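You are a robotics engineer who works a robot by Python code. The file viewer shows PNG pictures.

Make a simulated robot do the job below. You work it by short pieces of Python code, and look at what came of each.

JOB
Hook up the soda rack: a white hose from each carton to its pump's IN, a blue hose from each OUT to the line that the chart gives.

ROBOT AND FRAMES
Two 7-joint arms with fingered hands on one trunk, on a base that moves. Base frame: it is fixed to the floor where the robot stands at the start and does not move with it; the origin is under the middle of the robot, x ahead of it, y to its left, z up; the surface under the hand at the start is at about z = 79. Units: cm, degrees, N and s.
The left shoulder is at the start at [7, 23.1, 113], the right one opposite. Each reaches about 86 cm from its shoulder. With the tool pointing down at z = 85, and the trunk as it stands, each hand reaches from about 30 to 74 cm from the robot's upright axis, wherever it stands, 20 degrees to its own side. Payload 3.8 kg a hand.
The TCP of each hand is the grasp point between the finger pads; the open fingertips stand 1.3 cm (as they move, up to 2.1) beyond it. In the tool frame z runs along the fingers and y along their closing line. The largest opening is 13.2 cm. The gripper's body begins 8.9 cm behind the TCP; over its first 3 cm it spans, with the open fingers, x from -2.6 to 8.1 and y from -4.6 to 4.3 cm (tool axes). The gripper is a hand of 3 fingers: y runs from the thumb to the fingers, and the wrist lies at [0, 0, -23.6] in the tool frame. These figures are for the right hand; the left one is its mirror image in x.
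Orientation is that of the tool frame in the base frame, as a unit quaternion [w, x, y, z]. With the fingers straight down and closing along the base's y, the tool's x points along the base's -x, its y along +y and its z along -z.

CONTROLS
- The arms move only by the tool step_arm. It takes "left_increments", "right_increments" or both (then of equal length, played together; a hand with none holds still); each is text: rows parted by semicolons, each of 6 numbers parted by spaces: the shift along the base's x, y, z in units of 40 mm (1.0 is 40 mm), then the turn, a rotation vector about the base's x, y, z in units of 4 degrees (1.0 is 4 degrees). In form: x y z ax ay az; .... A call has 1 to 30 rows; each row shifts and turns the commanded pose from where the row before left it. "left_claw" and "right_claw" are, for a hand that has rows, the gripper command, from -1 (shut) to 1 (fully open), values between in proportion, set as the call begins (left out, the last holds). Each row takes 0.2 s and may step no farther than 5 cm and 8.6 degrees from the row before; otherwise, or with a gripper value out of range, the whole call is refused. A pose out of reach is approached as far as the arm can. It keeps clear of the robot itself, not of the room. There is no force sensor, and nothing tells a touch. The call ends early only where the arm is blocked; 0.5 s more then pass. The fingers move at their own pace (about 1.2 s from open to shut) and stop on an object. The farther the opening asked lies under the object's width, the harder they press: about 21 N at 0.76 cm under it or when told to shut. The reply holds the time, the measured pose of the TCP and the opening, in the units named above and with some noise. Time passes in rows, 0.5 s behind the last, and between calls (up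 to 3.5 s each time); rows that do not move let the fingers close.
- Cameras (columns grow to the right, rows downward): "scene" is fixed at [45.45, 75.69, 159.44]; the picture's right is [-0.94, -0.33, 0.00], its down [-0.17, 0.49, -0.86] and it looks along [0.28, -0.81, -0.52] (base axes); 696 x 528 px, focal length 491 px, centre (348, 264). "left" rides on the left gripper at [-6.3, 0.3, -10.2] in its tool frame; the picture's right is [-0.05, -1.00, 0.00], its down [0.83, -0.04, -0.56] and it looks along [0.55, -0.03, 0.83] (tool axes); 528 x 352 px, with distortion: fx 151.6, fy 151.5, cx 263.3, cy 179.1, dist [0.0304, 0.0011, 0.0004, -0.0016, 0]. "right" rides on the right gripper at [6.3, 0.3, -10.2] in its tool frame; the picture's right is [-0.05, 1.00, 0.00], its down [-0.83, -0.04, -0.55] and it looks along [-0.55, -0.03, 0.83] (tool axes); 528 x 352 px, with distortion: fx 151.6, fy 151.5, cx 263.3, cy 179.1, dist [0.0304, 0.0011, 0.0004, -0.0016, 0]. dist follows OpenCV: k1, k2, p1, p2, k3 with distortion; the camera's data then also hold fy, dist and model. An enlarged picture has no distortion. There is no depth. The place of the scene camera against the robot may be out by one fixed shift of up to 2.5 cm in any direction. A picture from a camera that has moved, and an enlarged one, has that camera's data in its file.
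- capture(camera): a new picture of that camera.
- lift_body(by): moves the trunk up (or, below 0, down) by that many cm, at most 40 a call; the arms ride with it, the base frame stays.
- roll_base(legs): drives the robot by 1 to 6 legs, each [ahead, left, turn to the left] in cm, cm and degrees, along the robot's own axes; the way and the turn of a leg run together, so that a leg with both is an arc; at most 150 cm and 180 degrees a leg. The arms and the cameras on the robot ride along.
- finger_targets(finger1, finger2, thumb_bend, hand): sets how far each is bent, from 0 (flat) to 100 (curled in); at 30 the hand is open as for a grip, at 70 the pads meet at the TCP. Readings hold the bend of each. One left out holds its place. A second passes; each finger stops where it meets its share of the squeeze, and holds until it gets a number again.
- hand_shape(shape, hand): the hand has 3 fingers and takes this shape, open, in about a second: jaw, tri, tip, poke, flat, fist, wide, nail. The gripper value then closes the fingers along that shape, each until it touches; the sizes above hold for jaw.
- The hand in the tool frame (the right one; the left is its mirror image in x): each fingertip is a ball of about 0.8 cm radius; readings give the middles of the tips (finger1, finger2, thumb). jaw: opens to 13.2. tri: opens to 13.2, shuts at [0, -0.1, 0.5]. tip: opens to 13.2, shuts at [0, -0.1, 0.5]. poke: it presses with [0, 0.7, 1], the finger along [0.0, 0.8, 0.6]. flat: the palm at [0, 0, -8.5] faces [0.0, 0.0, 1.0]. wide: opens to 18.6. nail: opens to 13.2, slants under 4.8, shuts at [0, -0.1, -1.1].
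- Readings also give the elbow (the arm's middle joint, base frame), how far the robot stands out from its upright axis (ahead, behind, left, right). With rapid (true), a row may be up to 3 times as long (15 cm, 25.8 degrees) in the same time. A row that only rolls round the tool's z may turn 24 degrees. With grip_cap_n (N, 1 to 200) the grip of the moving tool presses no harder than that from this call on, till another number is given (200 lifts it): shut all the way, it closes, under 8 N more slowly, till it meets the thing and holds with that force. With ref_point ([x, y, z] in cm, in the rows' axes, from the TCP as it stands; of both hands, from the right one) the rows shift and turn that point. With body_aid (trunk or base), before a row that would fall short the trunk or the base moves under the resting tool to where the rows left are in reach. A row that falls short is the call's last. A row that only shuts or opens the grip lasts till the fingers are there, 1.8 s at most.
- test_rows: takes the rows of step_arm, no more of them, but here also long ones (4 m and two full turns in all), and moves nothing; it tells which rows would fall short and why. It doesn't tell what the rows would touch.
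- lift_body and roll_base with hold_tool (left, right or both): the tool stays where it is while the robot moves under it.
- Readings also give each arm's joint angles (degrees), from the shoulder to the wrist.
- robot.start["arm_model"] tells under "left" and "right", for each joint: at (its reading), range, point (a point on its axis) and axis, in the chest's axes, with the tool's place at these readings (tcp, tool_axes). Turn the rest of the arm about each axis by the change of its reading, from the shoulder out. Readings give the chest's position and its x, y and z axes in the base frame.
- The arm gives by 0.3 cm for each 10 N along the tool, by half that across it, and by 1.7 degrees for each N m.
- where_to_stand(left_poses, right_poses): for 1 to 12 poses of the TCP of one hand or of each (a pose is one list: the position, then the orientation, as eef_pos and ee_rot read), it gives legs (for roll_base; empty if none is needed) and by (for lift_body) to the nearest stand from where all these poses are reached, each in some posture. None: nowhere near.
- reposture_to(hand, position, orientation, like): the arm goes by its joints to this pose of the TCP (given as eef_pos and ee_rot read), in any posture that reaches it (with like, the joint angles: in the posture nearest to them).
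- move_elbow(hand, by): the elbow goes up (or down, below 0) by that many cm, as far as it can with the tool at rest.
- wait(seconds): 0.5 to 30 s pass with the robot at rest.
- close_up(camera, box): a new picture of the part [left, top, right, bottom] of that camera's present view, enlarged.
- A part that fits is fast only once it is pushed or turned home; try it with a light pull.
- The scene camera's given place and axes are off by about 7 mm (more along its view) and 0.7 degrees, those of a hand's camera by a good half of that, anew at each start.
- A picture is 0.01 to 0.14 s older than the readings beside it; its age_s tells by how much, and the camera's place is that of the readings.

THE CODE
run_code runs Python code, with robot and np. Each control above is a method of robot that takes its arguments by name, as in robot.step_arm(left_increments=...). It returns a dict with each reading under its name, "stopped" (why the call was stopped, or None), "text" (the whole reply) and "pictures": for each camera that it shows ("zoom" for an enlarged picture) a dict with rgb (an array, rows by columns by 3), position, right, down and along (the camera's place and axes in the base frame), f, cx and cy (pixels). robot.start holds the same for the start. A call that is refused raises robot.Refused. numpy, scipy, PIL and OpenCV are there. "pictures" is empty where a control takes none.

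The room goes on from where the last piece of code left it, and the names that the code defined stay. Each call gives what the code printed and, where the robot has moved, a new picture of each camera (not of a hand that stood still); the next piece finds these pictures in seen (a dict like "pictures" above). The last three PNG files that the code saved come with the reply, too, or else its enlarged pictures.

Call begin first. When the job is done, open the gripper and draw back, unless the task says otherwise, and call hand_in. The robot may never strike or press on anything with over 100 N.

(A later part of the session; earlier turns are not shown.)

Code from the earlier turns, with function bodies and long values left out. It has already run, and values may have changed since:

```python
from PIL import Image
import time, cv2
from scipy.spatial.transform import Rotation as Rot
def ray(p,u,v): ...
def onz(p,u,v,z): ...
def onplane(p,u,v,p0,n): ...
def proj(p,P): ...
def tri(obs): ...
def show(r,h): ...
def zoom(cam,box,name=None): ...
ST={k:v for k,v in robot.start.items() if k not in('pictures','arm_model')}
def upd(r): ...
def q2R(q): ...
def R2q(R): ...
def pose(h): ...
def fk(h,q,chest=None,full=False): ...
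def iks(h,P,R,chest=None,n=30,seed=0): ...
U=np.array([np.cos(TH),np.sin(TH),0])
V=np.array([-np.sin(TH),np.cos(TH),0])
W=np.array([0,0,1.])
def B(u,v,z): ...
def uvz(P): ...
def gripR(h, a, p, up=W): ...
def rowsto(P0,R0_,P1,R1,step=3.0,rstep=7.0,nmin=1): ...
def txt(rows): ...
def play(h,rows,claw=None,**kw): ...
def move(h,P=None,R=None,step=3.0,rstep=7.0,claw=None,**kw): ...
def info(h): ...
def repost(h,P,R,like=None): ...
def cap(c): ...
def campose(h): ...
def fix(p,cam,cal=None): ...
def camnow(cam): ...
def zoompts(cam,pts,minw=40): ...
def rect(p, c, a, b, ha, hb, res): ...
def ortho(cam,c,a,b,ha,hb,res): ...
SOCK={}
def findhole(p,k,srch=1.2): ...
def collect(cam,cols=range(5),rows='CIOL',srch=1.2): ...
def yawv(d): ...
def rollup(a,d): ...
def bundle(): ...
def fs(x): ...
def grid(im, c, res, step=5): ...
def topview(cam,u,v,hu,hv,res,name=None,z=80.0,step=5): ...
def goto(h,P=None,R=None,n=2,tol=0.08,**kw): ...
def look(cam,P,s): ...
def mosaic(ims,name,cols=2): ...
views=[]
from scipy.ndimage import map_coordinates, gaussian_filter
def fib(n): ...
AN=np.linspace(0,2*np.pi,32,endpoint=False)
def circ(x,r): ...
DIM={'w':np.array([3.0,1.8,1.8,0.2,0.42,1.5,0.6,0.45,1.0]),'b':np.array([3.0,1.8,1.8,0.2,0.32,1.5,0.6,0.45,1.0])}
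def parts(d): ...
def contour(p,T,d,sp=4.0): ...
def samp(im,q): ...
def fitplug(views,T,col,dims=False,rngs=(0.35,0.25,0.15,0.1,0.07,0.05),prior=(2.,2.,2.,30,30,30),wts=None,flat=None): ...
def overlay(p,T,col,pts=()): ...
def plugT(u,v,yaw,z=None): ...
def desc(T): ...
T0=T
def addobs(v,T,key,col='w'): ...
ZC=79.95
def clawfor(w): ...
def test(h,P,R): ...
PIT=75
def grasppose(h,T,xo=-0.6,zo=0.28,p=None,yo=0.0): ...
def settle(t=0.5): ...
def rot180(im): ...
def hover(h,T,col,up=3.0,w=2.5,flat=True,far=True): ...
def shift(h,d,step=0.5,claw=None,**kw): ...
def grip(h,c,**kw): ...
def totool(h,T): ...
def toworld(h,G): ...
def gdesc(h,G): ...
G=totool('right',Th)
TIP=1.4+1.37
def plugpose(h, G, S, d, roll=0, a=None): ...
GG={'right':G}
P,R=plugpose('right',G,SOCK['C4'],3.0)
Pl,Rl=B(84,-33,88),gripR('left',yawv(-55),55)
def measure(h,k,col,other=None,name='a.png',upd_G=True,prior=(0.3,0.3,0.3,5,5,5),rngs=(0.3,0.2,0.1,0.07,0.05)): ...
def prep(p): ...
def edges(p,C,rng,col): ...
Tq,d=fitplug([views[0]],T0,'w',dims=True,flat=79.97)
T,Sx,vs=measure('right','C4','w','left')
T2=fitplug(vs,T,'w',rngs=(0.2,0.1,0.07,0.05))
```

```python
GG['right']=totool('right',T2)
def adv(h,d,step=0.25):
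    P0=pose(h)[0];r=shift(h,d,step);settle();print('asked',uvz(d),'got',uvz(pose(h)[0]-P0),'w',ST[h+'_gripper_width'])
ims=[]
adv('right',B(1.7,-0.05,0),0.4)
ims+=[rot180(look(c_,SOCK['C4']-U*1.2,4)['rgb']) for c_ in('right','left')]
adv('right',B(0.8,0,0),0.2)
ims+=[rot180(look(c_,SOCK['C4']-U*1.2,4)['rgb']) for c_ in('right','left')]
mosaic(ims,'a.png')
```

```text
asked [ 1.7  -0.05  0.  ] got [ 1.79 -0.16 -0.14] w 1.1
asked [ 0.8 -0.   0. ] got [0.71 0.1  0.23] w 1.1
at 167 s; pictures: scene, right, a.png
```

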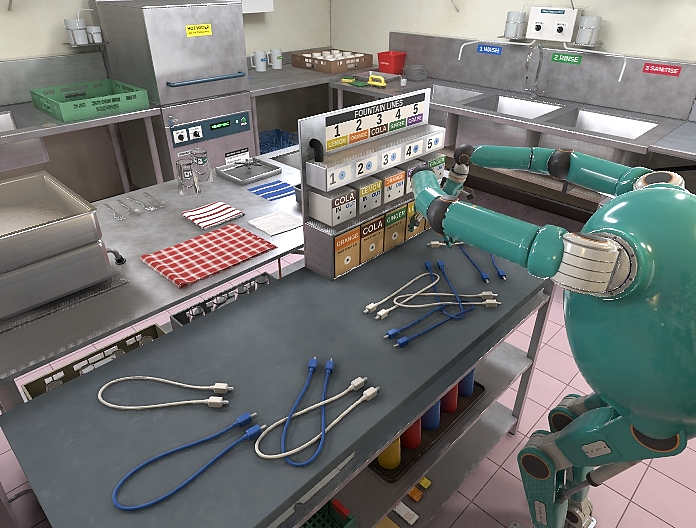

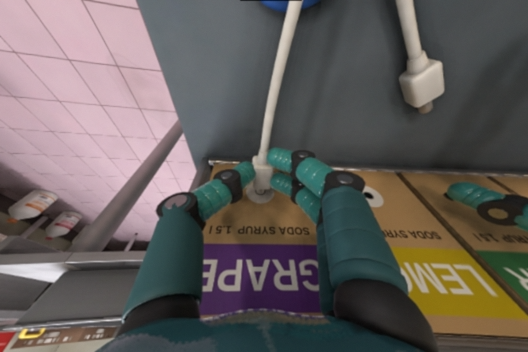

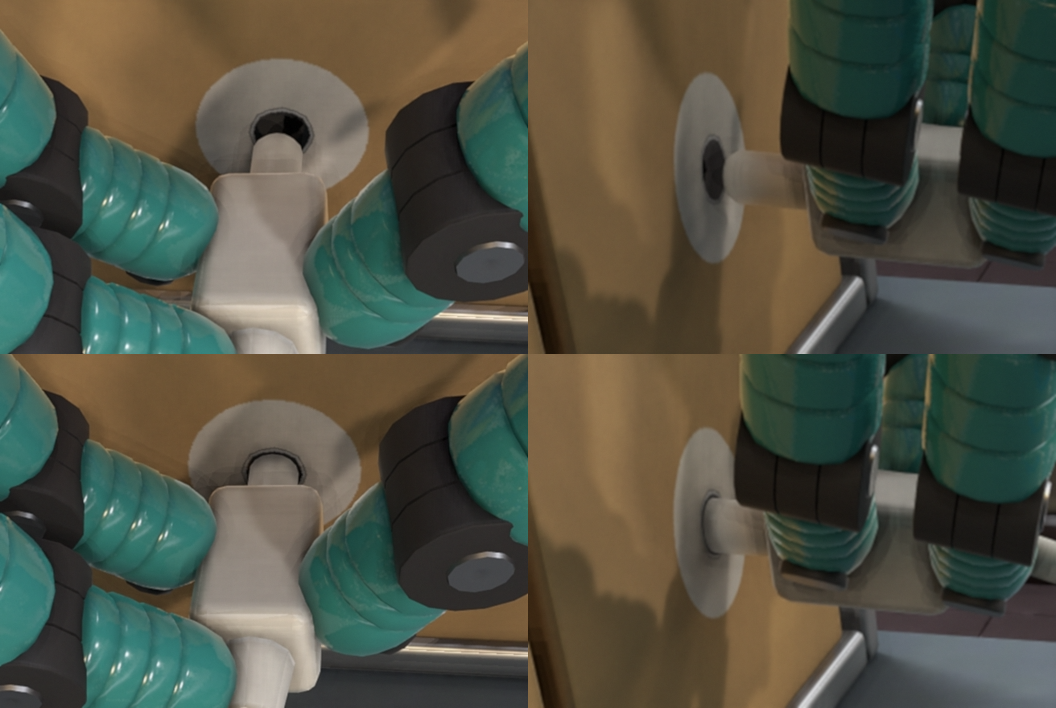

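```python
ims=[]
adv('right',B(0.6,0,0),0.2)
ims+=[rot180(look(c_,SOCK['C4']-U*1.2,4)['rgb']) for c_ in('right','left')]
adv('right',B(0.4,0,0),0.2)
ims+=[rot180(look(c_,SOCK['C4']-U*1.2,4)['rgb']) for c_ in('right','left')]
mosaic(ims,'a.png');print(ST['right_fingertips'])
```

```text
asked [ 0.6 -0.   0. ] got [ 0.32 -0.03 -0.03] w 1.1
asked [ 0.4 -0.   0. ] got [ 0.33 -0.   -0.01] w 1.1
[[1.2, 1.09, 0.54], [-1.19, 1.26, 0.42], [-0.09, -1.4, 0.29]]
at 170 s; pictures: scene, right, a.png
```

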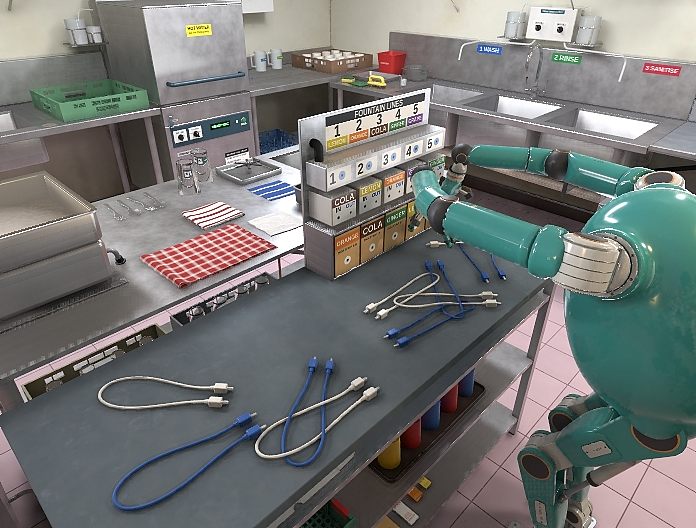

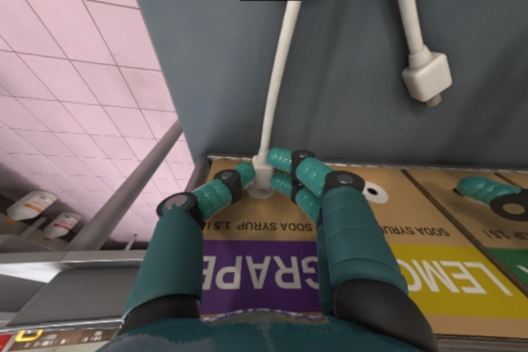

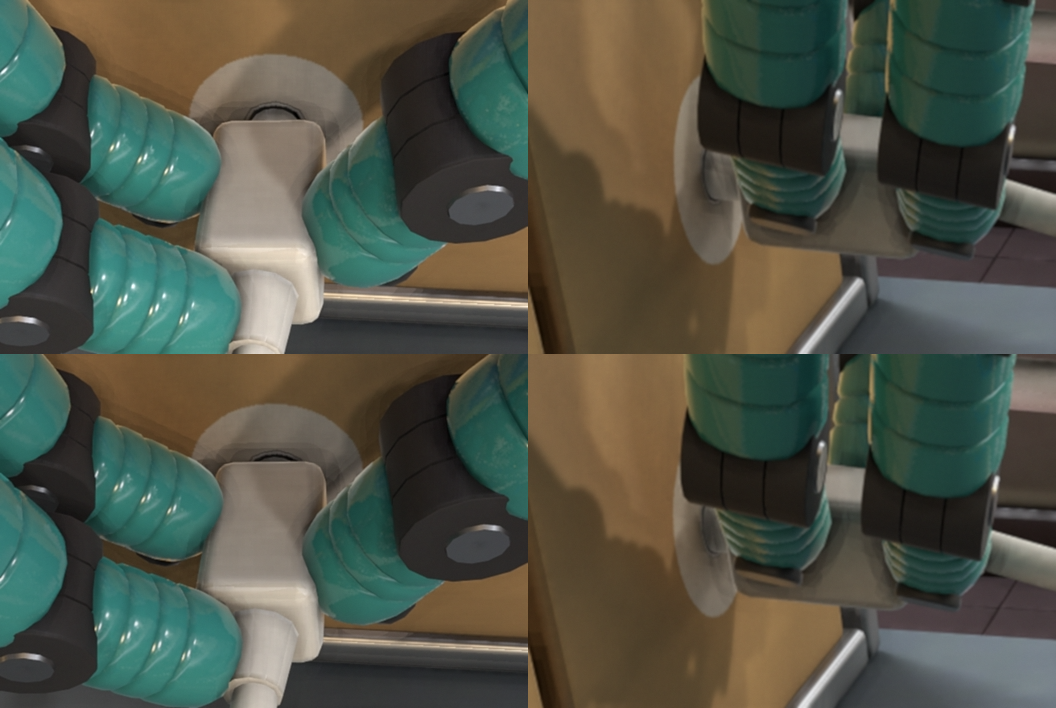

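```python
def gap(h,k,col,other=None,name='a.png'):
    T=toworld(h,GG[h]);S=SOCK[k]
    vs=[look(c_,S-U*1.2,4) for c_ in([h,other] if other else [h])]
    T=fitplug(vs,T,col,rngs=(0.2,0.1,0.07,0.05),prior=(0.3,0.3,0.3,5,5,5))
    print('grip',gdesc(h,totool(h,T)),'|',desc(T),'face gap',uvz(S-T[0]-T[1][:,0]*1.4))
    ims=[]
    for v in vs:
        im=overlay(v,T,col)
        for q in proj(v,S+1.4*(np.cos(AN)[:,None]*V+np.sin(AN)[:,None]*W)): cv2.circle(im,(int(q[0]),int(q[1])),1,(0,255,0),-1)
        ims.append(rot180(im))
    mosaic(ims,name);return T
T=gap('right','C4','w','left')
```

```text
fit n [48, 29] med err 0.012 inl 0.84 dx [-0.3  -0.03  0.04  2.04  1.69 -0.25]
grip c [ 0.57 -0.12 -0.29] yaw -8.0 pitch 2.7 roll -2.8 | c [ 95.14 -47.82  83.91] yaw -0.3 pitch -0.1 roll -2.7 face gap [ 0.5   0.19 -0.08]
at 170 s; pictures: a.png
```

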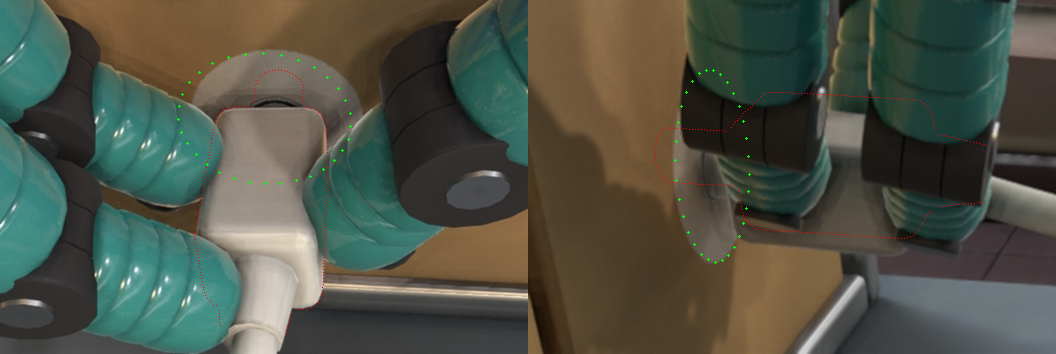

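```python
ims=[]
for i in range(2):
    adv('right',B(0.3,0,0),0.15)
    ims+=[rot180(look(c_,SOCK['C4']-U*1.2,4)['rgb']) for c_ in('right','left')]
mosaic(ims,'a.png');print(ST['right_fingertips'])
```

```text
asked [ 0.3 -0.   0. ] got [ 0.3  -0.12  0.09] w 1.1
asked [ 0.3 -0.   0. ] got [ 0.14  0.27 -0.03] w 1.1
[[1.2, 1.09, 0.54], [-1.19, 1.26, 0.42], [-0.09, -1.4, 0.29]]
at 172 s; pictures: scene, right, a.png
```

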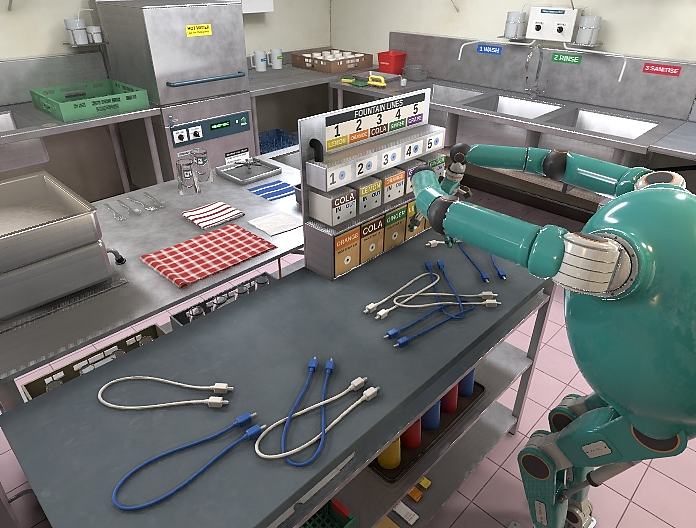

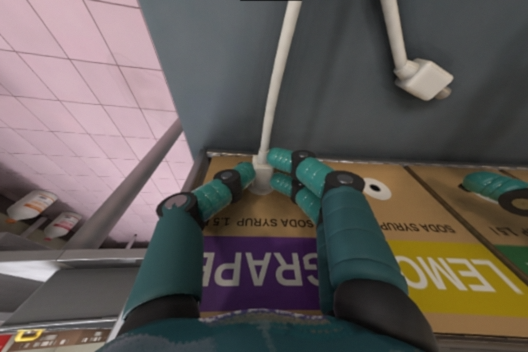

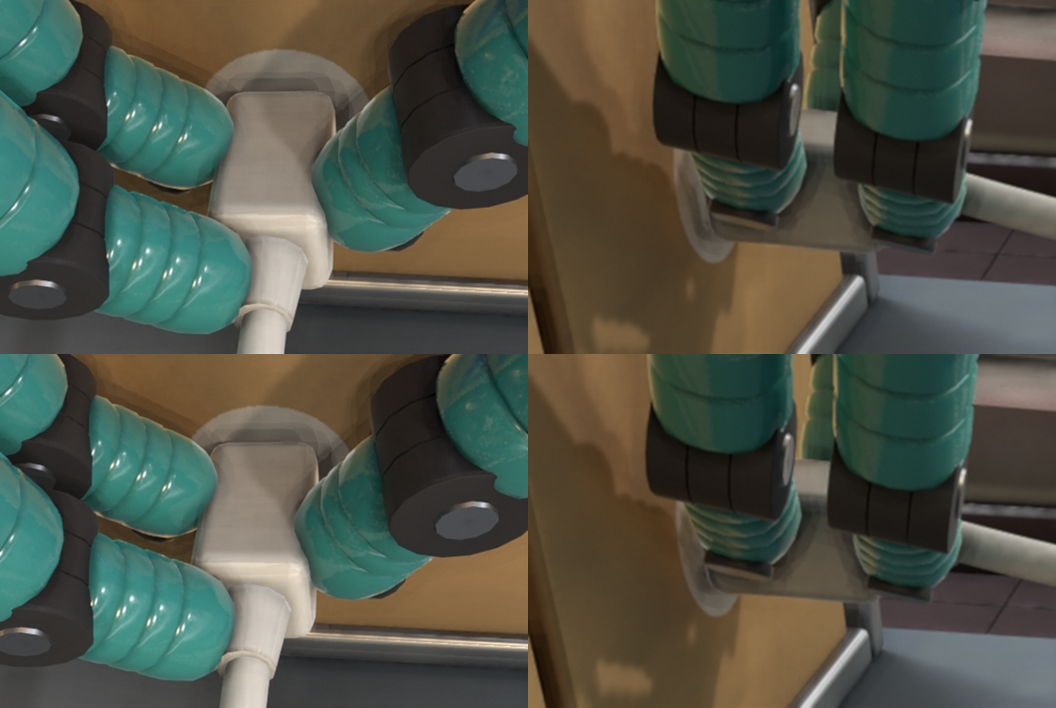

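```python
ims=[]
adv('right',B(-0.85,0,0),0.2)
ims+=[rot180(look(c_,SOCK['C4']-U*1.2,4)['rgb']) for c_ in('right','left')]
grip('right',clawfor(3.0));settle()
shift('right',B(-1.0,0,4),0.8);settle()
vs=[look(c_,SOCK['C4']-U*1.2,4) for c_ in('right','left')]
ims+=[rot180(v['rgb']) for v in vs]
mosaic(ims,'a.png')
T=fitplug([vs[1]],(SOCK['C4']-U*1.4,np.stack([U,V,W],1)),'w',prior=(1,0.1,1,10,3,3));print(desc(T),uvz(SOCK['C4']-T[0]))
```

```text
asked [-0.85  0.    0.  ] got [-0.04 -0.05 -0.05] w 1.1
w 3.12 [[1.19, 2.38, 0.46], [-1.2, 2.46, 0.51], [-0.01, -2.54, 0.4]]
fit n [111] med err 0.006 inl 0.98 dx [ 0.08  0.02 -0.   -3.62 -0.73 -0.54]
c [ 95.72 -47.61  83.82] yaw -0.5 pitch 0.7 roll -3.6 [ 1.32 -0.02  0.  ]
at 177 s; pictures: scene, right, a.png
```

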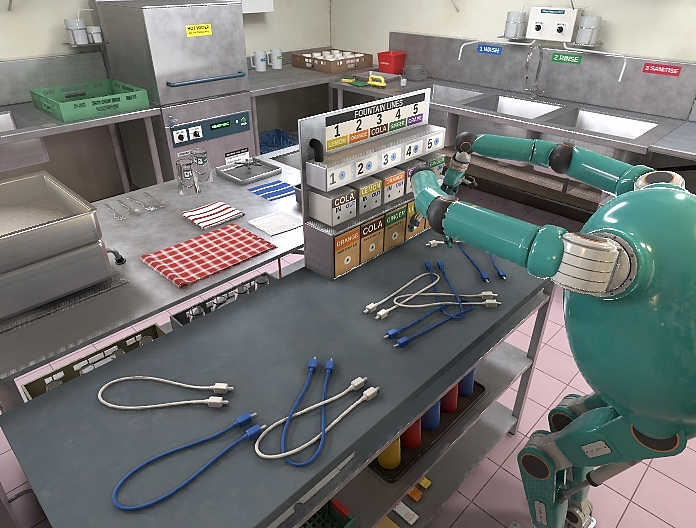

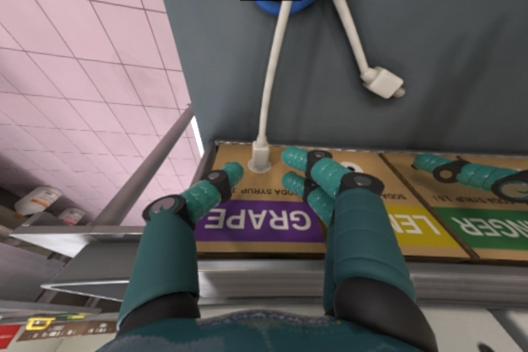

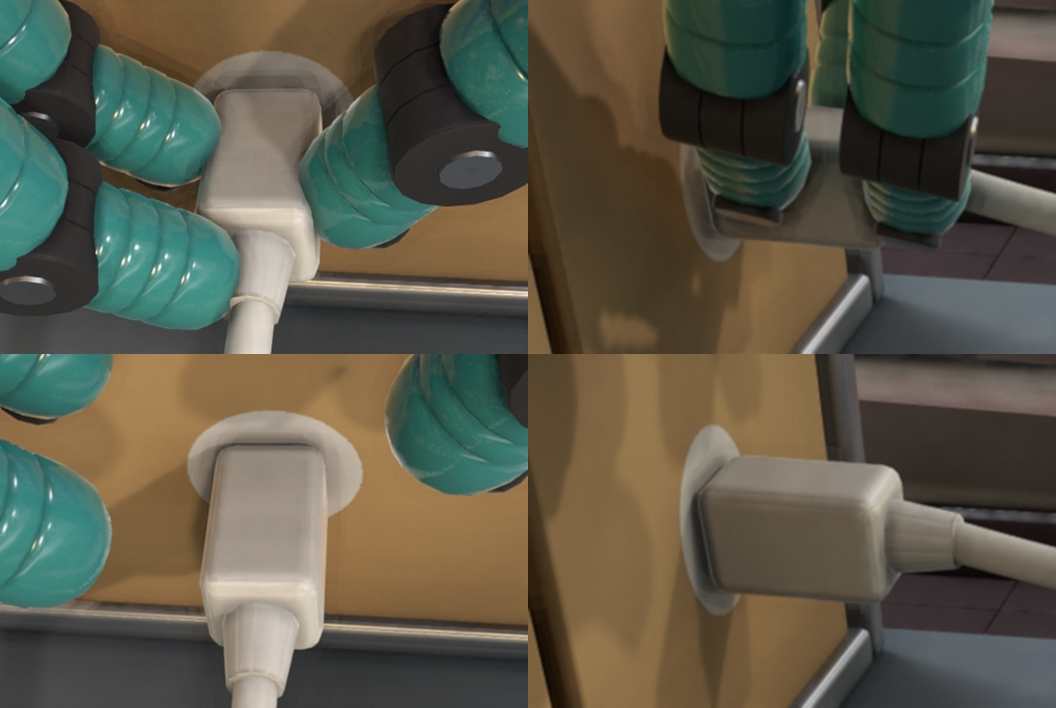

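```python
shift('right',B(-6,0,8),2.0);shift('left',B(-3,5,10),2.5)
move('left',B(72,-2,100),gripR('left',U,90));move('right',B(72,-38,100),gripR('right',U,90),claw=1);settle()
def survey(cams,u=76,v=-22,hu=24,hv=36,res=14,name='a.png'):
    ims=[topview(c_,u,v,hu,hv,res,z=79.6)[0] for c_ in cams];mosaic(ims,name,cols=1)
survey(['left','right'])
```

```text
at 185 s; pictures: scene, right, left, a.png
```

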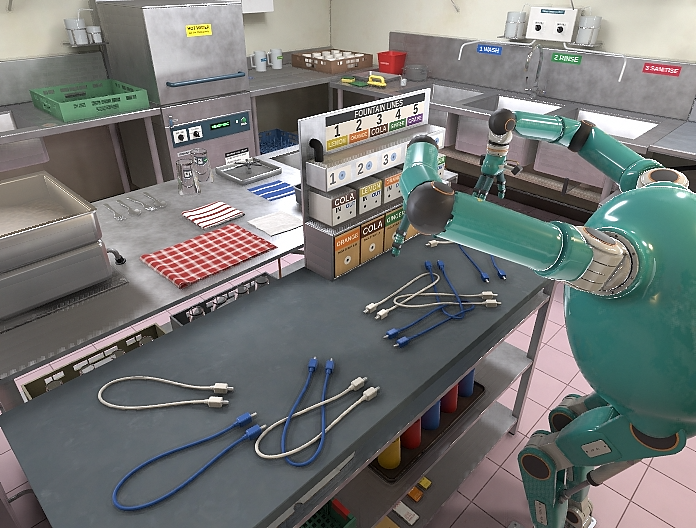

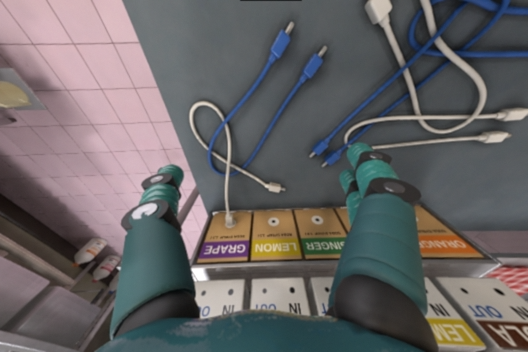

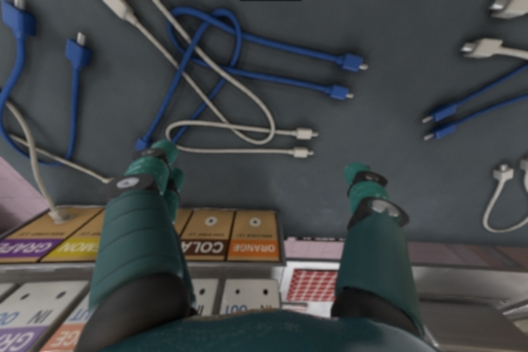

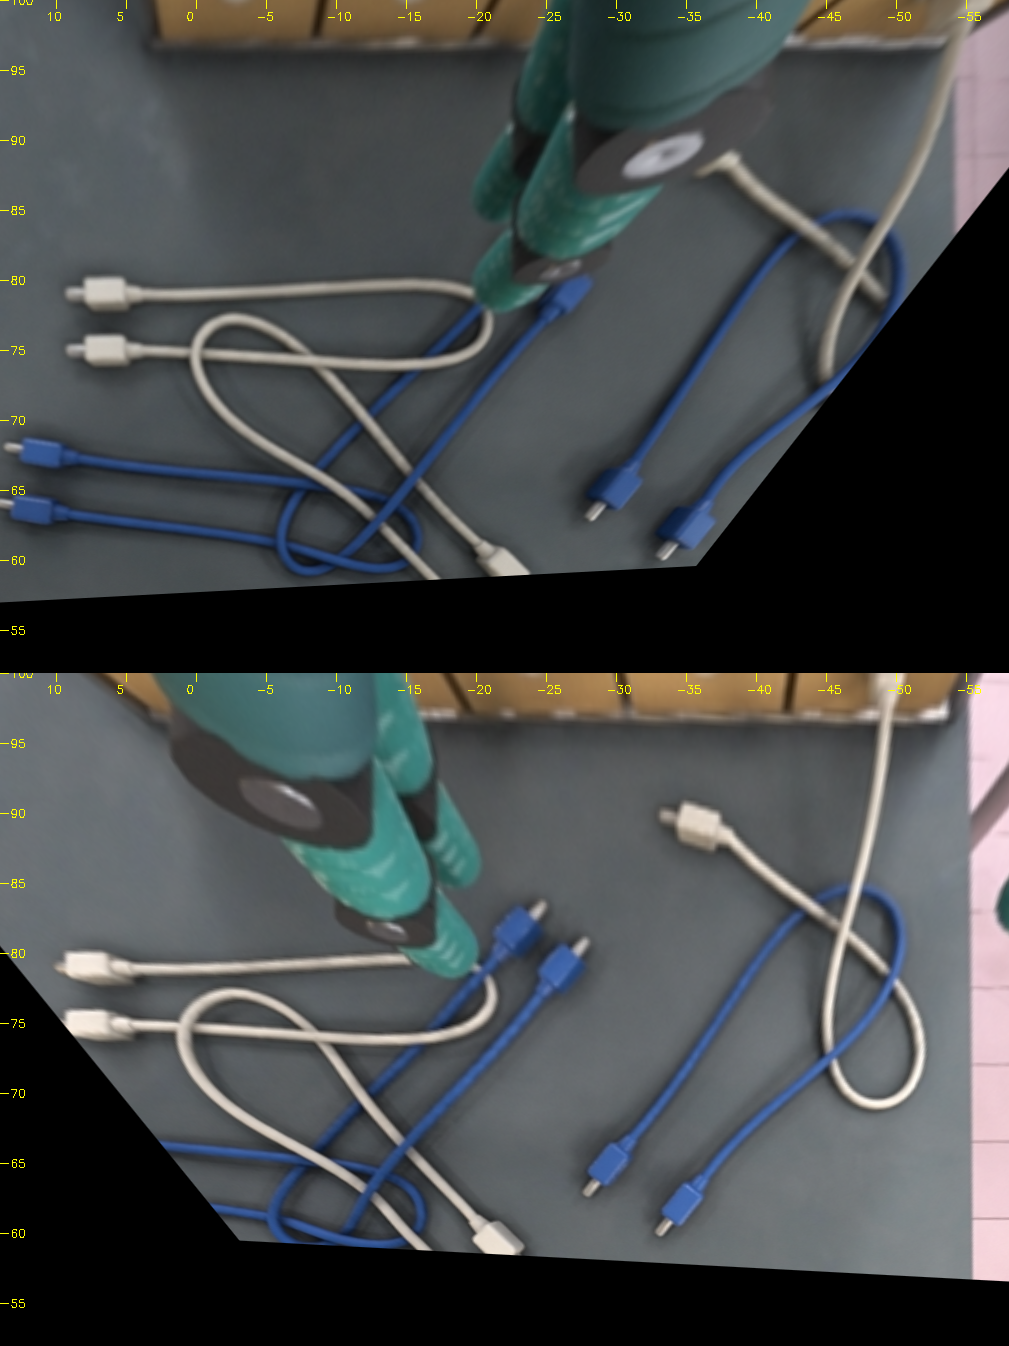

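```python
def path(h,wps,claw=None,**kw):
    P0,R0_=pose(h);rows=[]
    for P,R,st in wps:
        R=R0_ if R is None else R;rows+=rowsto(P0,R0_,P,R,st);P0,R0_=np.array(P),R
    return play(h,rows,claw,**kw)
def findplug(h,u,v,yaw,col,up=4.0,w=2.5,z=None,pre=9):
    T=plugT(u,v,yaw,z);P,R=grasppose(h,T)
    path(h,([(P+W*pre,R,3)] if pre else [])+[(P+W*up,R,2)],clawfor(w));settle();info(h)
    v_=look(h,T[0],5.5)
    best=None
    T=fitplug([v_],T,col,flat=ZC if z is None else None,rngs=(0.9,0.7,0.5,0.4,0.3,0.2,0.1,0.07,0.05));print(desc(T))
    return T,v_
def grab(h,T,col,yo=0.1,lift=4.0,zo=0.25,xo=-0.55,name='a.png',pre=()):
    P,R=grasppose(h,T,yo=yo,zo=zo,xo=xo)
    G=(R.T@(T[0]-P),R.T@T[1])
    path(h,[(P+T[1][:,2]*2.0,R,1.0),(P,R,0.5)]);settle()
    v0=look(h,toworld(h,G)[0],5);im0=overlay(v0,toworld(h,G),col)
    grip(h,-1);shift(h,W*lift,0.8);settle()
    G=(G[0]+G[1][:,0]*0.15-R.T@R[:,1]*0+np.array([0,yo-0.05,0]),G[1]@Rot.from_rotvec([0,-0.04,-0.11 if h=='right' else 0.11]).as_matrix())
    v2=look(h,toworld(h,G)[0],4.5)
    Th=fitplug([v2],toworld(h,G),col,rngs=(0.4,0.3,0.2,0.1,0.07,0.05),prior=(0.3,0.3,0.2,8,8,8));GG[h]=totool(h,Th);print('w',ST[h+'_gripper_width'],'grip',gdesc(h,GG[h]))
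    mosaic(list(pre)+[rot180(im0),rot180(overlay(v2,Th,col))],name,cols=2)
T,v_=findplug('right',89,-36,73,'w');Image.fromarray(rot180(overlay(v_,T,'w'))).save('a.png')
```

```text
right uvz [ 88.42 -36.86  84.68] z [ 0.07  0.25 -0.97] w 2.48 q [96.0, 44.8, -61.3, 64.5, 88.7, -79.8, -124.3] elb [ 61.75 -59.16 106.88]
fit n [119] med err 0.004 inl 1.00 dx [-0.02  0.08 -0.   -0.02  1.51 -0.64]
c [ 88.92 -36.    79.95] yaw 72.4 pitch -1.5 roll -0.0
at 189 s; pictures: scene, right, a.png
```

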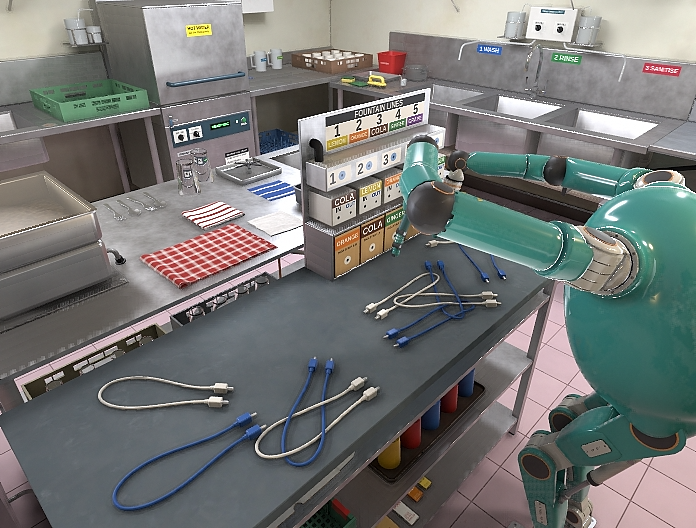

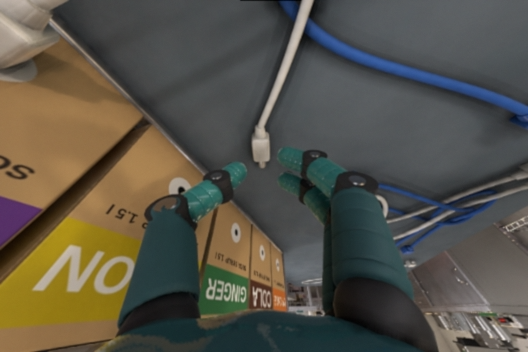

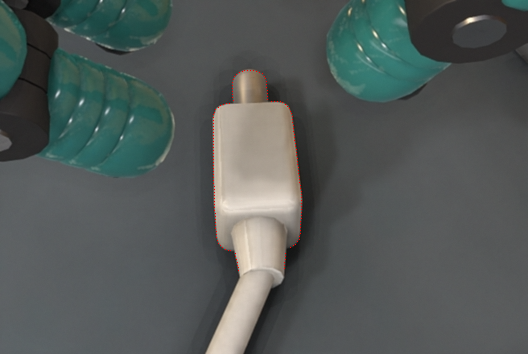

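```python
def flatten(T):
    a=uvz(T[1][:,0]);c=uvz(T[0]);return plugT(c[0],c[1],np.degrees(np.arctan2(a[1],a[0])),c[2])
def place(h,u,v,yaw,via=None,zup=4,roll=True):
    G=GG[h];Tt=plugT(u,v,yaw);R=Tt[1]@G[1].T;P=Tt[0]-R@G[0]
    path(h,(via or [])+[(P+W*zup,R,2),(P+W*0.25,R,0.8)]);grip(h,clawfor(2.8));shift(h,W*6,1.5);settle()
grab('right',flatten(T),'w',yo=0)
place('right',87.5,-42,20)
Image.fromarray(rot180(look('right',B(85,-42,80),10)['rgb'])).save('b.png')
```

```text
w 1.49 [[1.22, 1.55, 0.58], [-1.25, 1.41, 0.57], [-0.04, -1.8, 0.38]]
fit n [68] med err 0.005 inl 0.90 dx [ 0.01  0.17 -0.01 -2.62 -0.67 -3.56]
w 1.22 grip c [ 0.73  0.12 -0.26] yaw -9.9 pitch 3.0 roll -2.3
w 2.84 [[1.26, 2.28, 0.51], [-1.21, 2.34, 0.54], [0.01, -2.35, 0.48]]
at 200 s; pictures: scene, right, a.png, b.png
```

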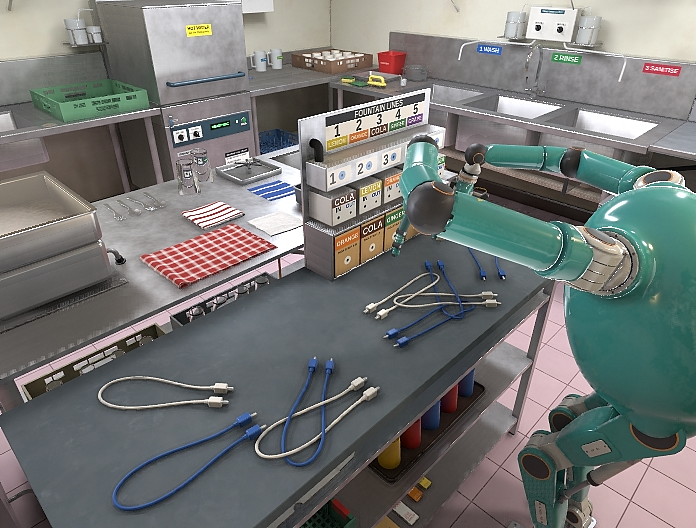

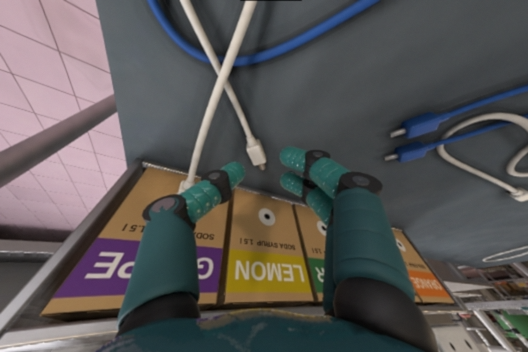

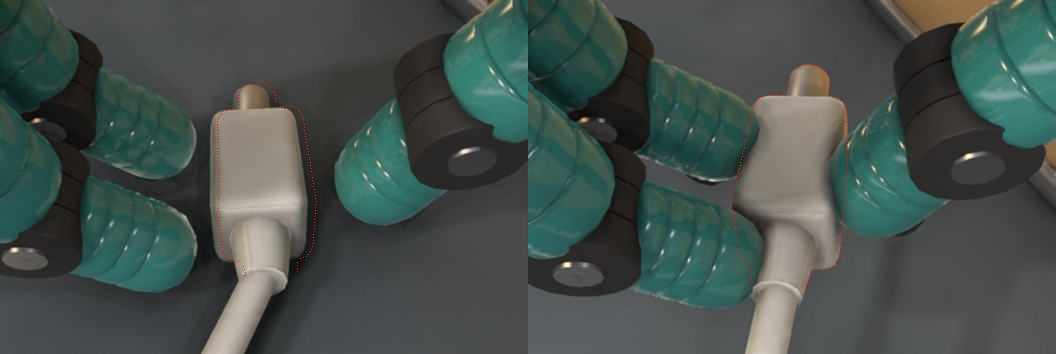

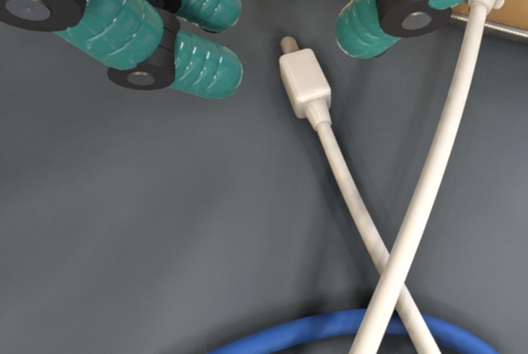

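```python
move('left',B(72,22,102),gripR('left',U,90))
move('right',B(80,-34,92))
T,v_=findplug('right',79,-26.3,-43,'b');
Tb,d=fitplug([v_],T,'b',dims=True,flat=ZC);print(d)
Image.fromarray(rot180(overlay(v_,T,'b'))).save('a.png')
def testseq(h,wps):
    P0,R0_=pose(h);rows=[]
    for P,R in wps:
        rows.append(np.r_[(np.array(P)-P0)/4,np.degrees(Rot.from_matrix(R@R0_.T).as_rotvec())/4]);P0,R0_=np.array(P),R
    return robot.test_rows(**{h+'_increments':txt(rows)})['text'].split('\n')[0]
print(testseq('right',[(B(68,-15,92),gripR('right',yawv(-120),75)),(B(58,6,81),gripR('right',yawv(-200),75))]))
print(testseq('right',[(B(68,-15,92),gripR('right',yawv(-120),75)),(B(58,6,81),gripR('right',yawv(-230),75))]))
```

```text
right uvz [ 78.66 -25.64  84.53] z [ 0.19 -0.17 -0.97] w 2.35 q [103.5, 29.1, -71.3, 82.8, 70.1, -97.1, 27.1] elb [ 63.94 -49.33 107.64]
fit n [123] med err 0.004 inl 1.00 dx [-0.06  0.01  0.04  0.39  0.32  2.65]
c [ 78.97 -26.25  79.99] yaw -40.4 pitch -0.3 roll 0.4
fit n [124] med err 0.003 inl 1.00 dx [ 0.03 -0.01 -0.04 -0.2  -0.14 -0.02]
[2.85 1.72 1.72 0.34 0.29 1.35 0.56 0.4  1.  ]
every row is in reach
right hand would fall short: row 2 (row 2: joint 5, 7 at its end (1 is at the shoulder); short by 6.3 cm and 27.0 degrees; another posture of the arm reaches the last pose; with body_aid the robot looks for a place from which the rows are in reach)
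at 207 s; pictures: scene, right, left, a.png
```

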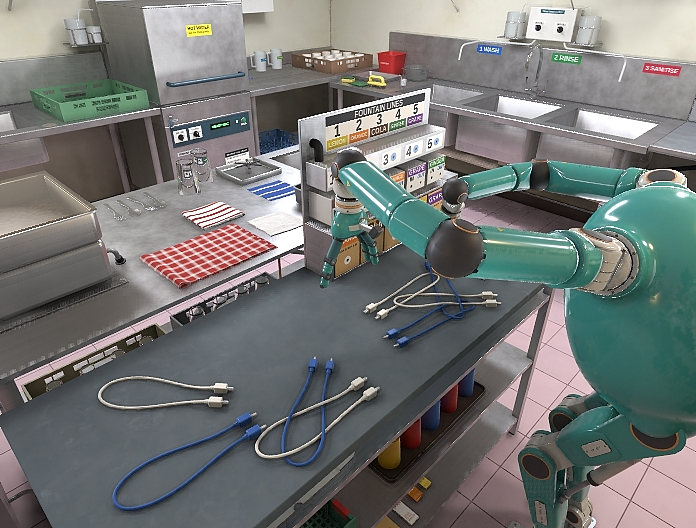

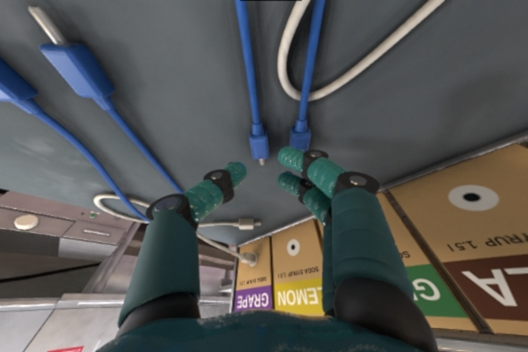

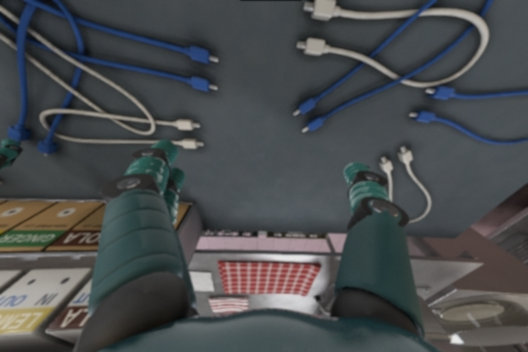

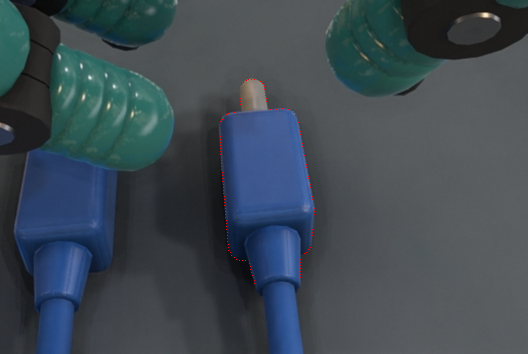

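```python
DIM['b'][4]=0.29
def nudge(h,T,sep=4.0,by=1.6):
    P,R=grasppose(h,T,zo=0.35,xo=-0.2);y=R[:,1];Pn=P+y*(sep+0.1)
    path(h,[(Pn+W*3,R,2),(Pn,R,0.7),(Pn+y*by,R,0.5),(Pn+y*(by-0.3),R,0.5),(Pn+y*(by-0.3)+W*3.5,R,1.0),(P+W*3.5,R,2)]);settle()
    v_=look(h,T[0],5.5);T=fitplug([v_],T,COL,flat=ZC,rngs=(0.5,0.4,0.3,0.2,0.1,0.07,0.05));print(desc(T));return T,v_
def grip(h,c,**kw):
    r=play(h,[np.zeros(6)]*(3 if c==-1 else 1),c,**kw);print('w',ST[h+'_gripper_width'],ST[h+'_fingertips']);return r
COL='b'
T,v_=nudge('right',flatten(T))
grab('right',flatten(T),'b',yo=0,pre=[rot180(overlay(v_,T,'b'))])
```

```text
fit n [124] med err 0.004 inl 1.00 dx [-0.05 -0.13 -0.03 -0.05  0.27 -0.05]
c [ 78.85 -26.31  79.97] yaw -40.4 pitch -0.3 roll -0.0
w 1.16 [[1.16, 1.38, 0.42], [-1.23, 1.44, 0.57], [0.03, -1.3, 0.43]]
fit n [62] med err 0.006 inl 0.98 dx [ 0.2   0.13 -0.03 -1.12  0.27 -2.15]
w 1.03 grip c [ 0.91  0.06 -0.28] yaw -8.5 pitch 2.0 roll -0.9
at 218 s; pictures: scene, right, a.png
```

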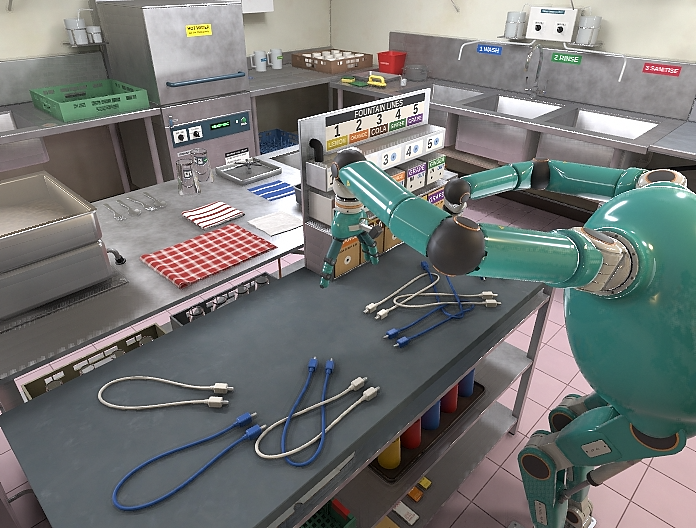

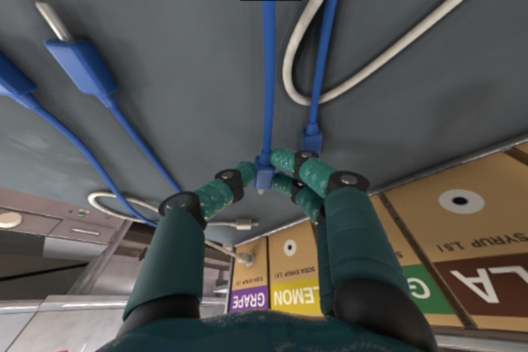

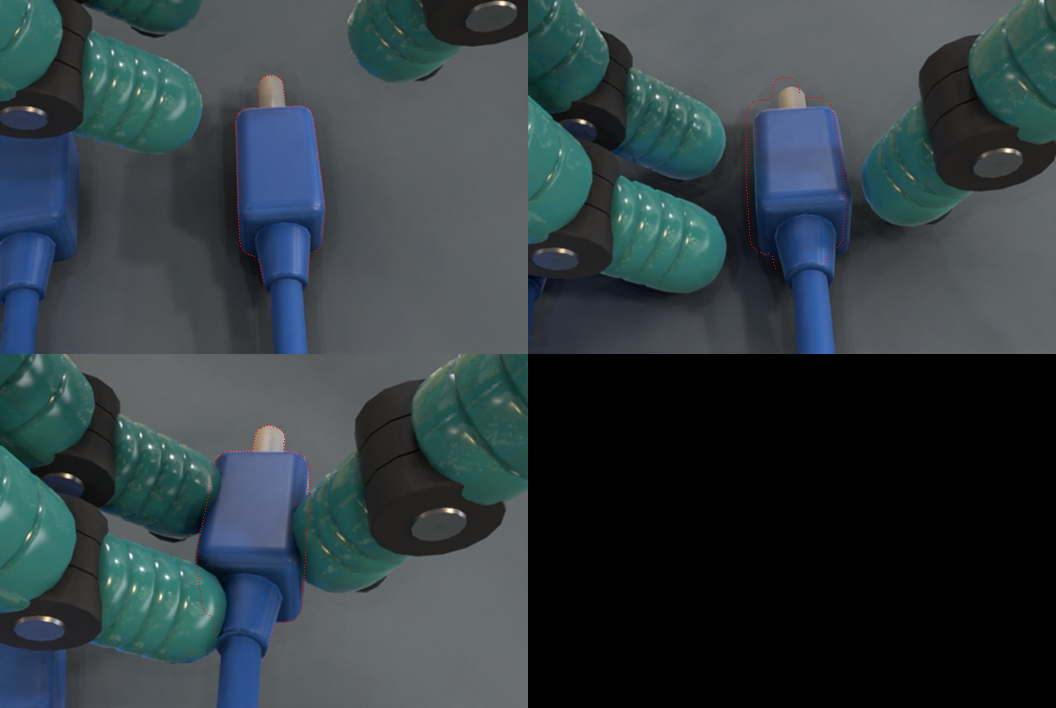

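```python
move('left',B(68,38,102),gripR('left',yawv(30),90));info('left')
gR=lambda y,p=75,h='right': gripR(h,yawv(y),p)
path('right',[(B(73,-22,92),gR(-70),2),(B(63,-10,98),gR(-130),2),(B(59,4,92),gR(-185),2)]);settle();info('right')
Image.fromarray(zoom('scene',[340,240,520,380])['rgb']).save('a.png')
```

```text
left uvz [ 67.89  37.79 102.03] z [ 0.   -0.01 -1.  ] w 13.19 q [115.5, 104.1, -87.9, 65.3, 103.8, -98.9, -73.5] elb [ 40.12  28.76 120.76]
right uvz [59.15  4.   91.97] z [-0.26  0.02 -0.97] w 1.04 q [131.8, -16.7, -78.2, 26.6, 116.6, -93.6, 165.5] elb [ 52.65 -23.96 114.34]
at 224 s; pictures: scene, right, left, a.png
```

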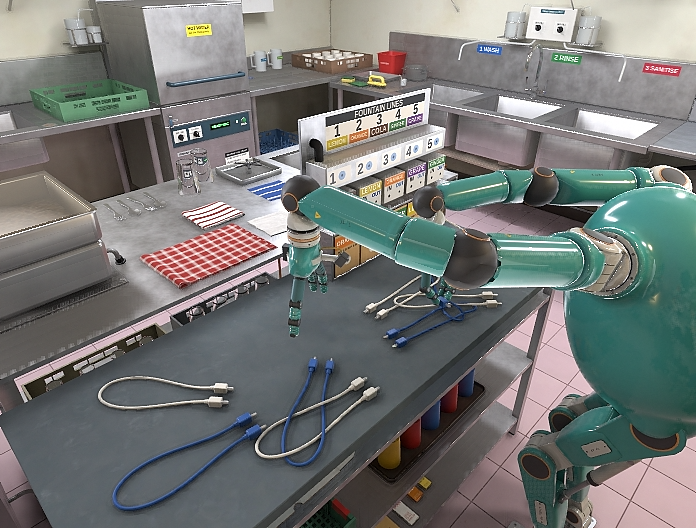

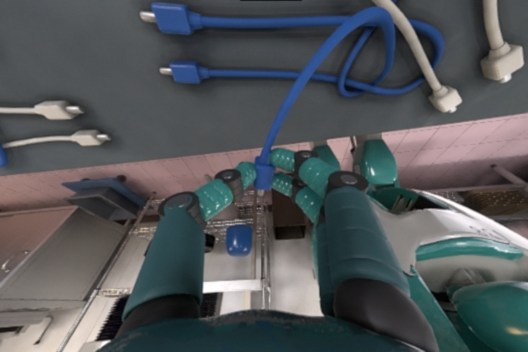

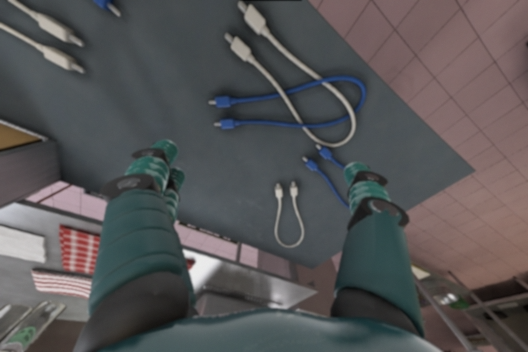

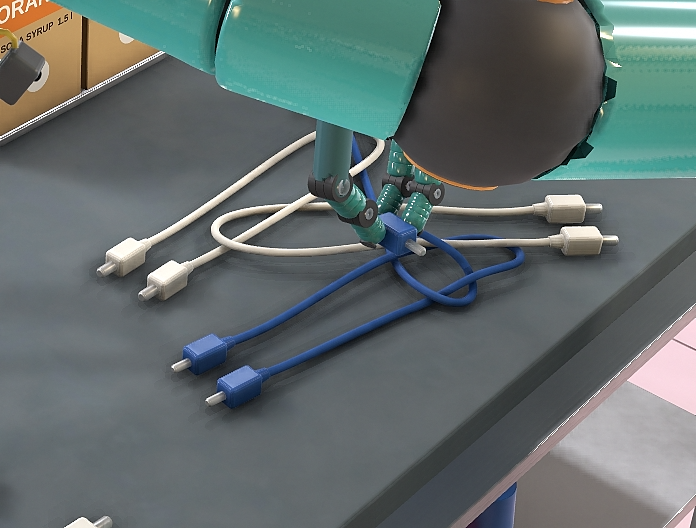

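```python
place('right',58.5,4.5,-196)
path('right',[(B(62,-8,96),gR(-150,85),3),(B(64,-18,96),gR(-110,85),3)]);settle();info('right')
topview('right',68,-8,18,24,20,'a.png',z=79.7);
```

```text
w 2.94 [[1.25, 2.21, 0.52], [-1.2, 2.21, 0.55], [0.07, -2.27, 0.35]]
right uvz [ 63.93 -17.99  95.84] z [-0.04 -0.08 -1.  ] w 2.86 q [129.0, 29.1, -82.2, 93.5, 109.4, -88.9, 110.5] elb [ 62.21 -45.95 121.51]
Traceback (most recent call last):
  File "code39", line 3, in <module>
    topview('right',68,-8,18,24,20,'a.png',z=79.7);
    ~~~~~~~^^^^^^^^^^^^^^^^^^^^^^^^^^^^^^^^^^^^^^^
  File "code13", line 24, in topview
    c=B(u,v,z);im,xs,ys,p=ortho(cam,c,-V,-U,hv,hu,res);im=grid(im,c,res,step)
                                                          ~~~~^^^^^^^^^^^^^^^
  File "code13", line 15, in grid
    im=im.copy();H,Wd=im.shape[:2];cu,cv_,_=uvz(c)
       ^^^^^^^
AttributeError: 'NoneType' object has no attribute 'copy'
at 232 s; pictures: scene, right
```

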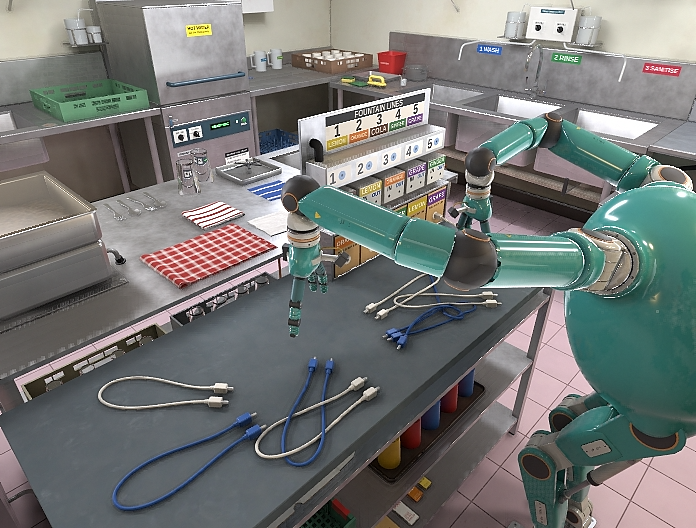

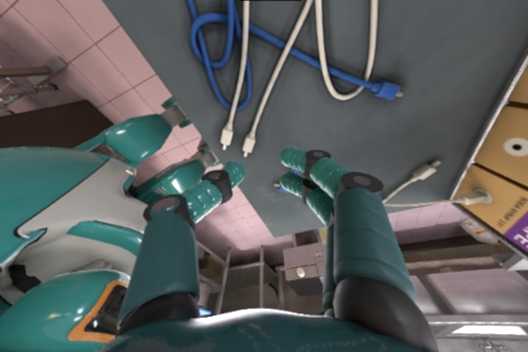

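```python
def zoompts(cam,pts,minw=40):
    p=camnow(cam);Wd,Hd=(696,528) if cam=='scene' else (528,352)
    pts=np.array(pts);dep=(pts-p['position'])@p['along']
    if dep.min()<0.25*np.linalg.norm(pts-p['position'],axis=1).max(): return fix(cap(cam),cam)
    uv=proj(p,pts);lo=uv.min(0);hi=uv.max(0);c=(lo+hi)/2;hw=np.maximum((hi-lo)/2,[minw/2,minw/3])
    lo=np.maximum(c-hw,0);hi=np.minimum(c+hw,[Wd,Hd])
    if (hi-lo).min()<12: return None
    return fix(zoom(cam,[*lo,*hi]),cam)
topview('scene',68,-8,18,24,20,'b.png',z=79.7)
COL='w'
T,v_=findplug('right',56.5,-18.8,-137,'w');Image.fromarray(rot180(overlay(v_,T,'w'))).save('a.png')
```

```text
right uvz [ 56.98 -18.41  84.7 ] z [-0.19 -0.18 -0.97] w 2.54 q [121.5, 21.6, -90.9, 96.8, 109.5, -81.8, 143.5] elb [ 63.48 -42.9  116.1 ]
fit n [119] med err 0.003 inl 0.97 dx [ 0.06  0.32  0.   -0.17  2.47  2.93]
c [ 56.67 -19.08  79.95] yaw -134.1 pitch -2.5 roll -0.1
at 235 s; pictures: scene, right, b.png, a.png
```

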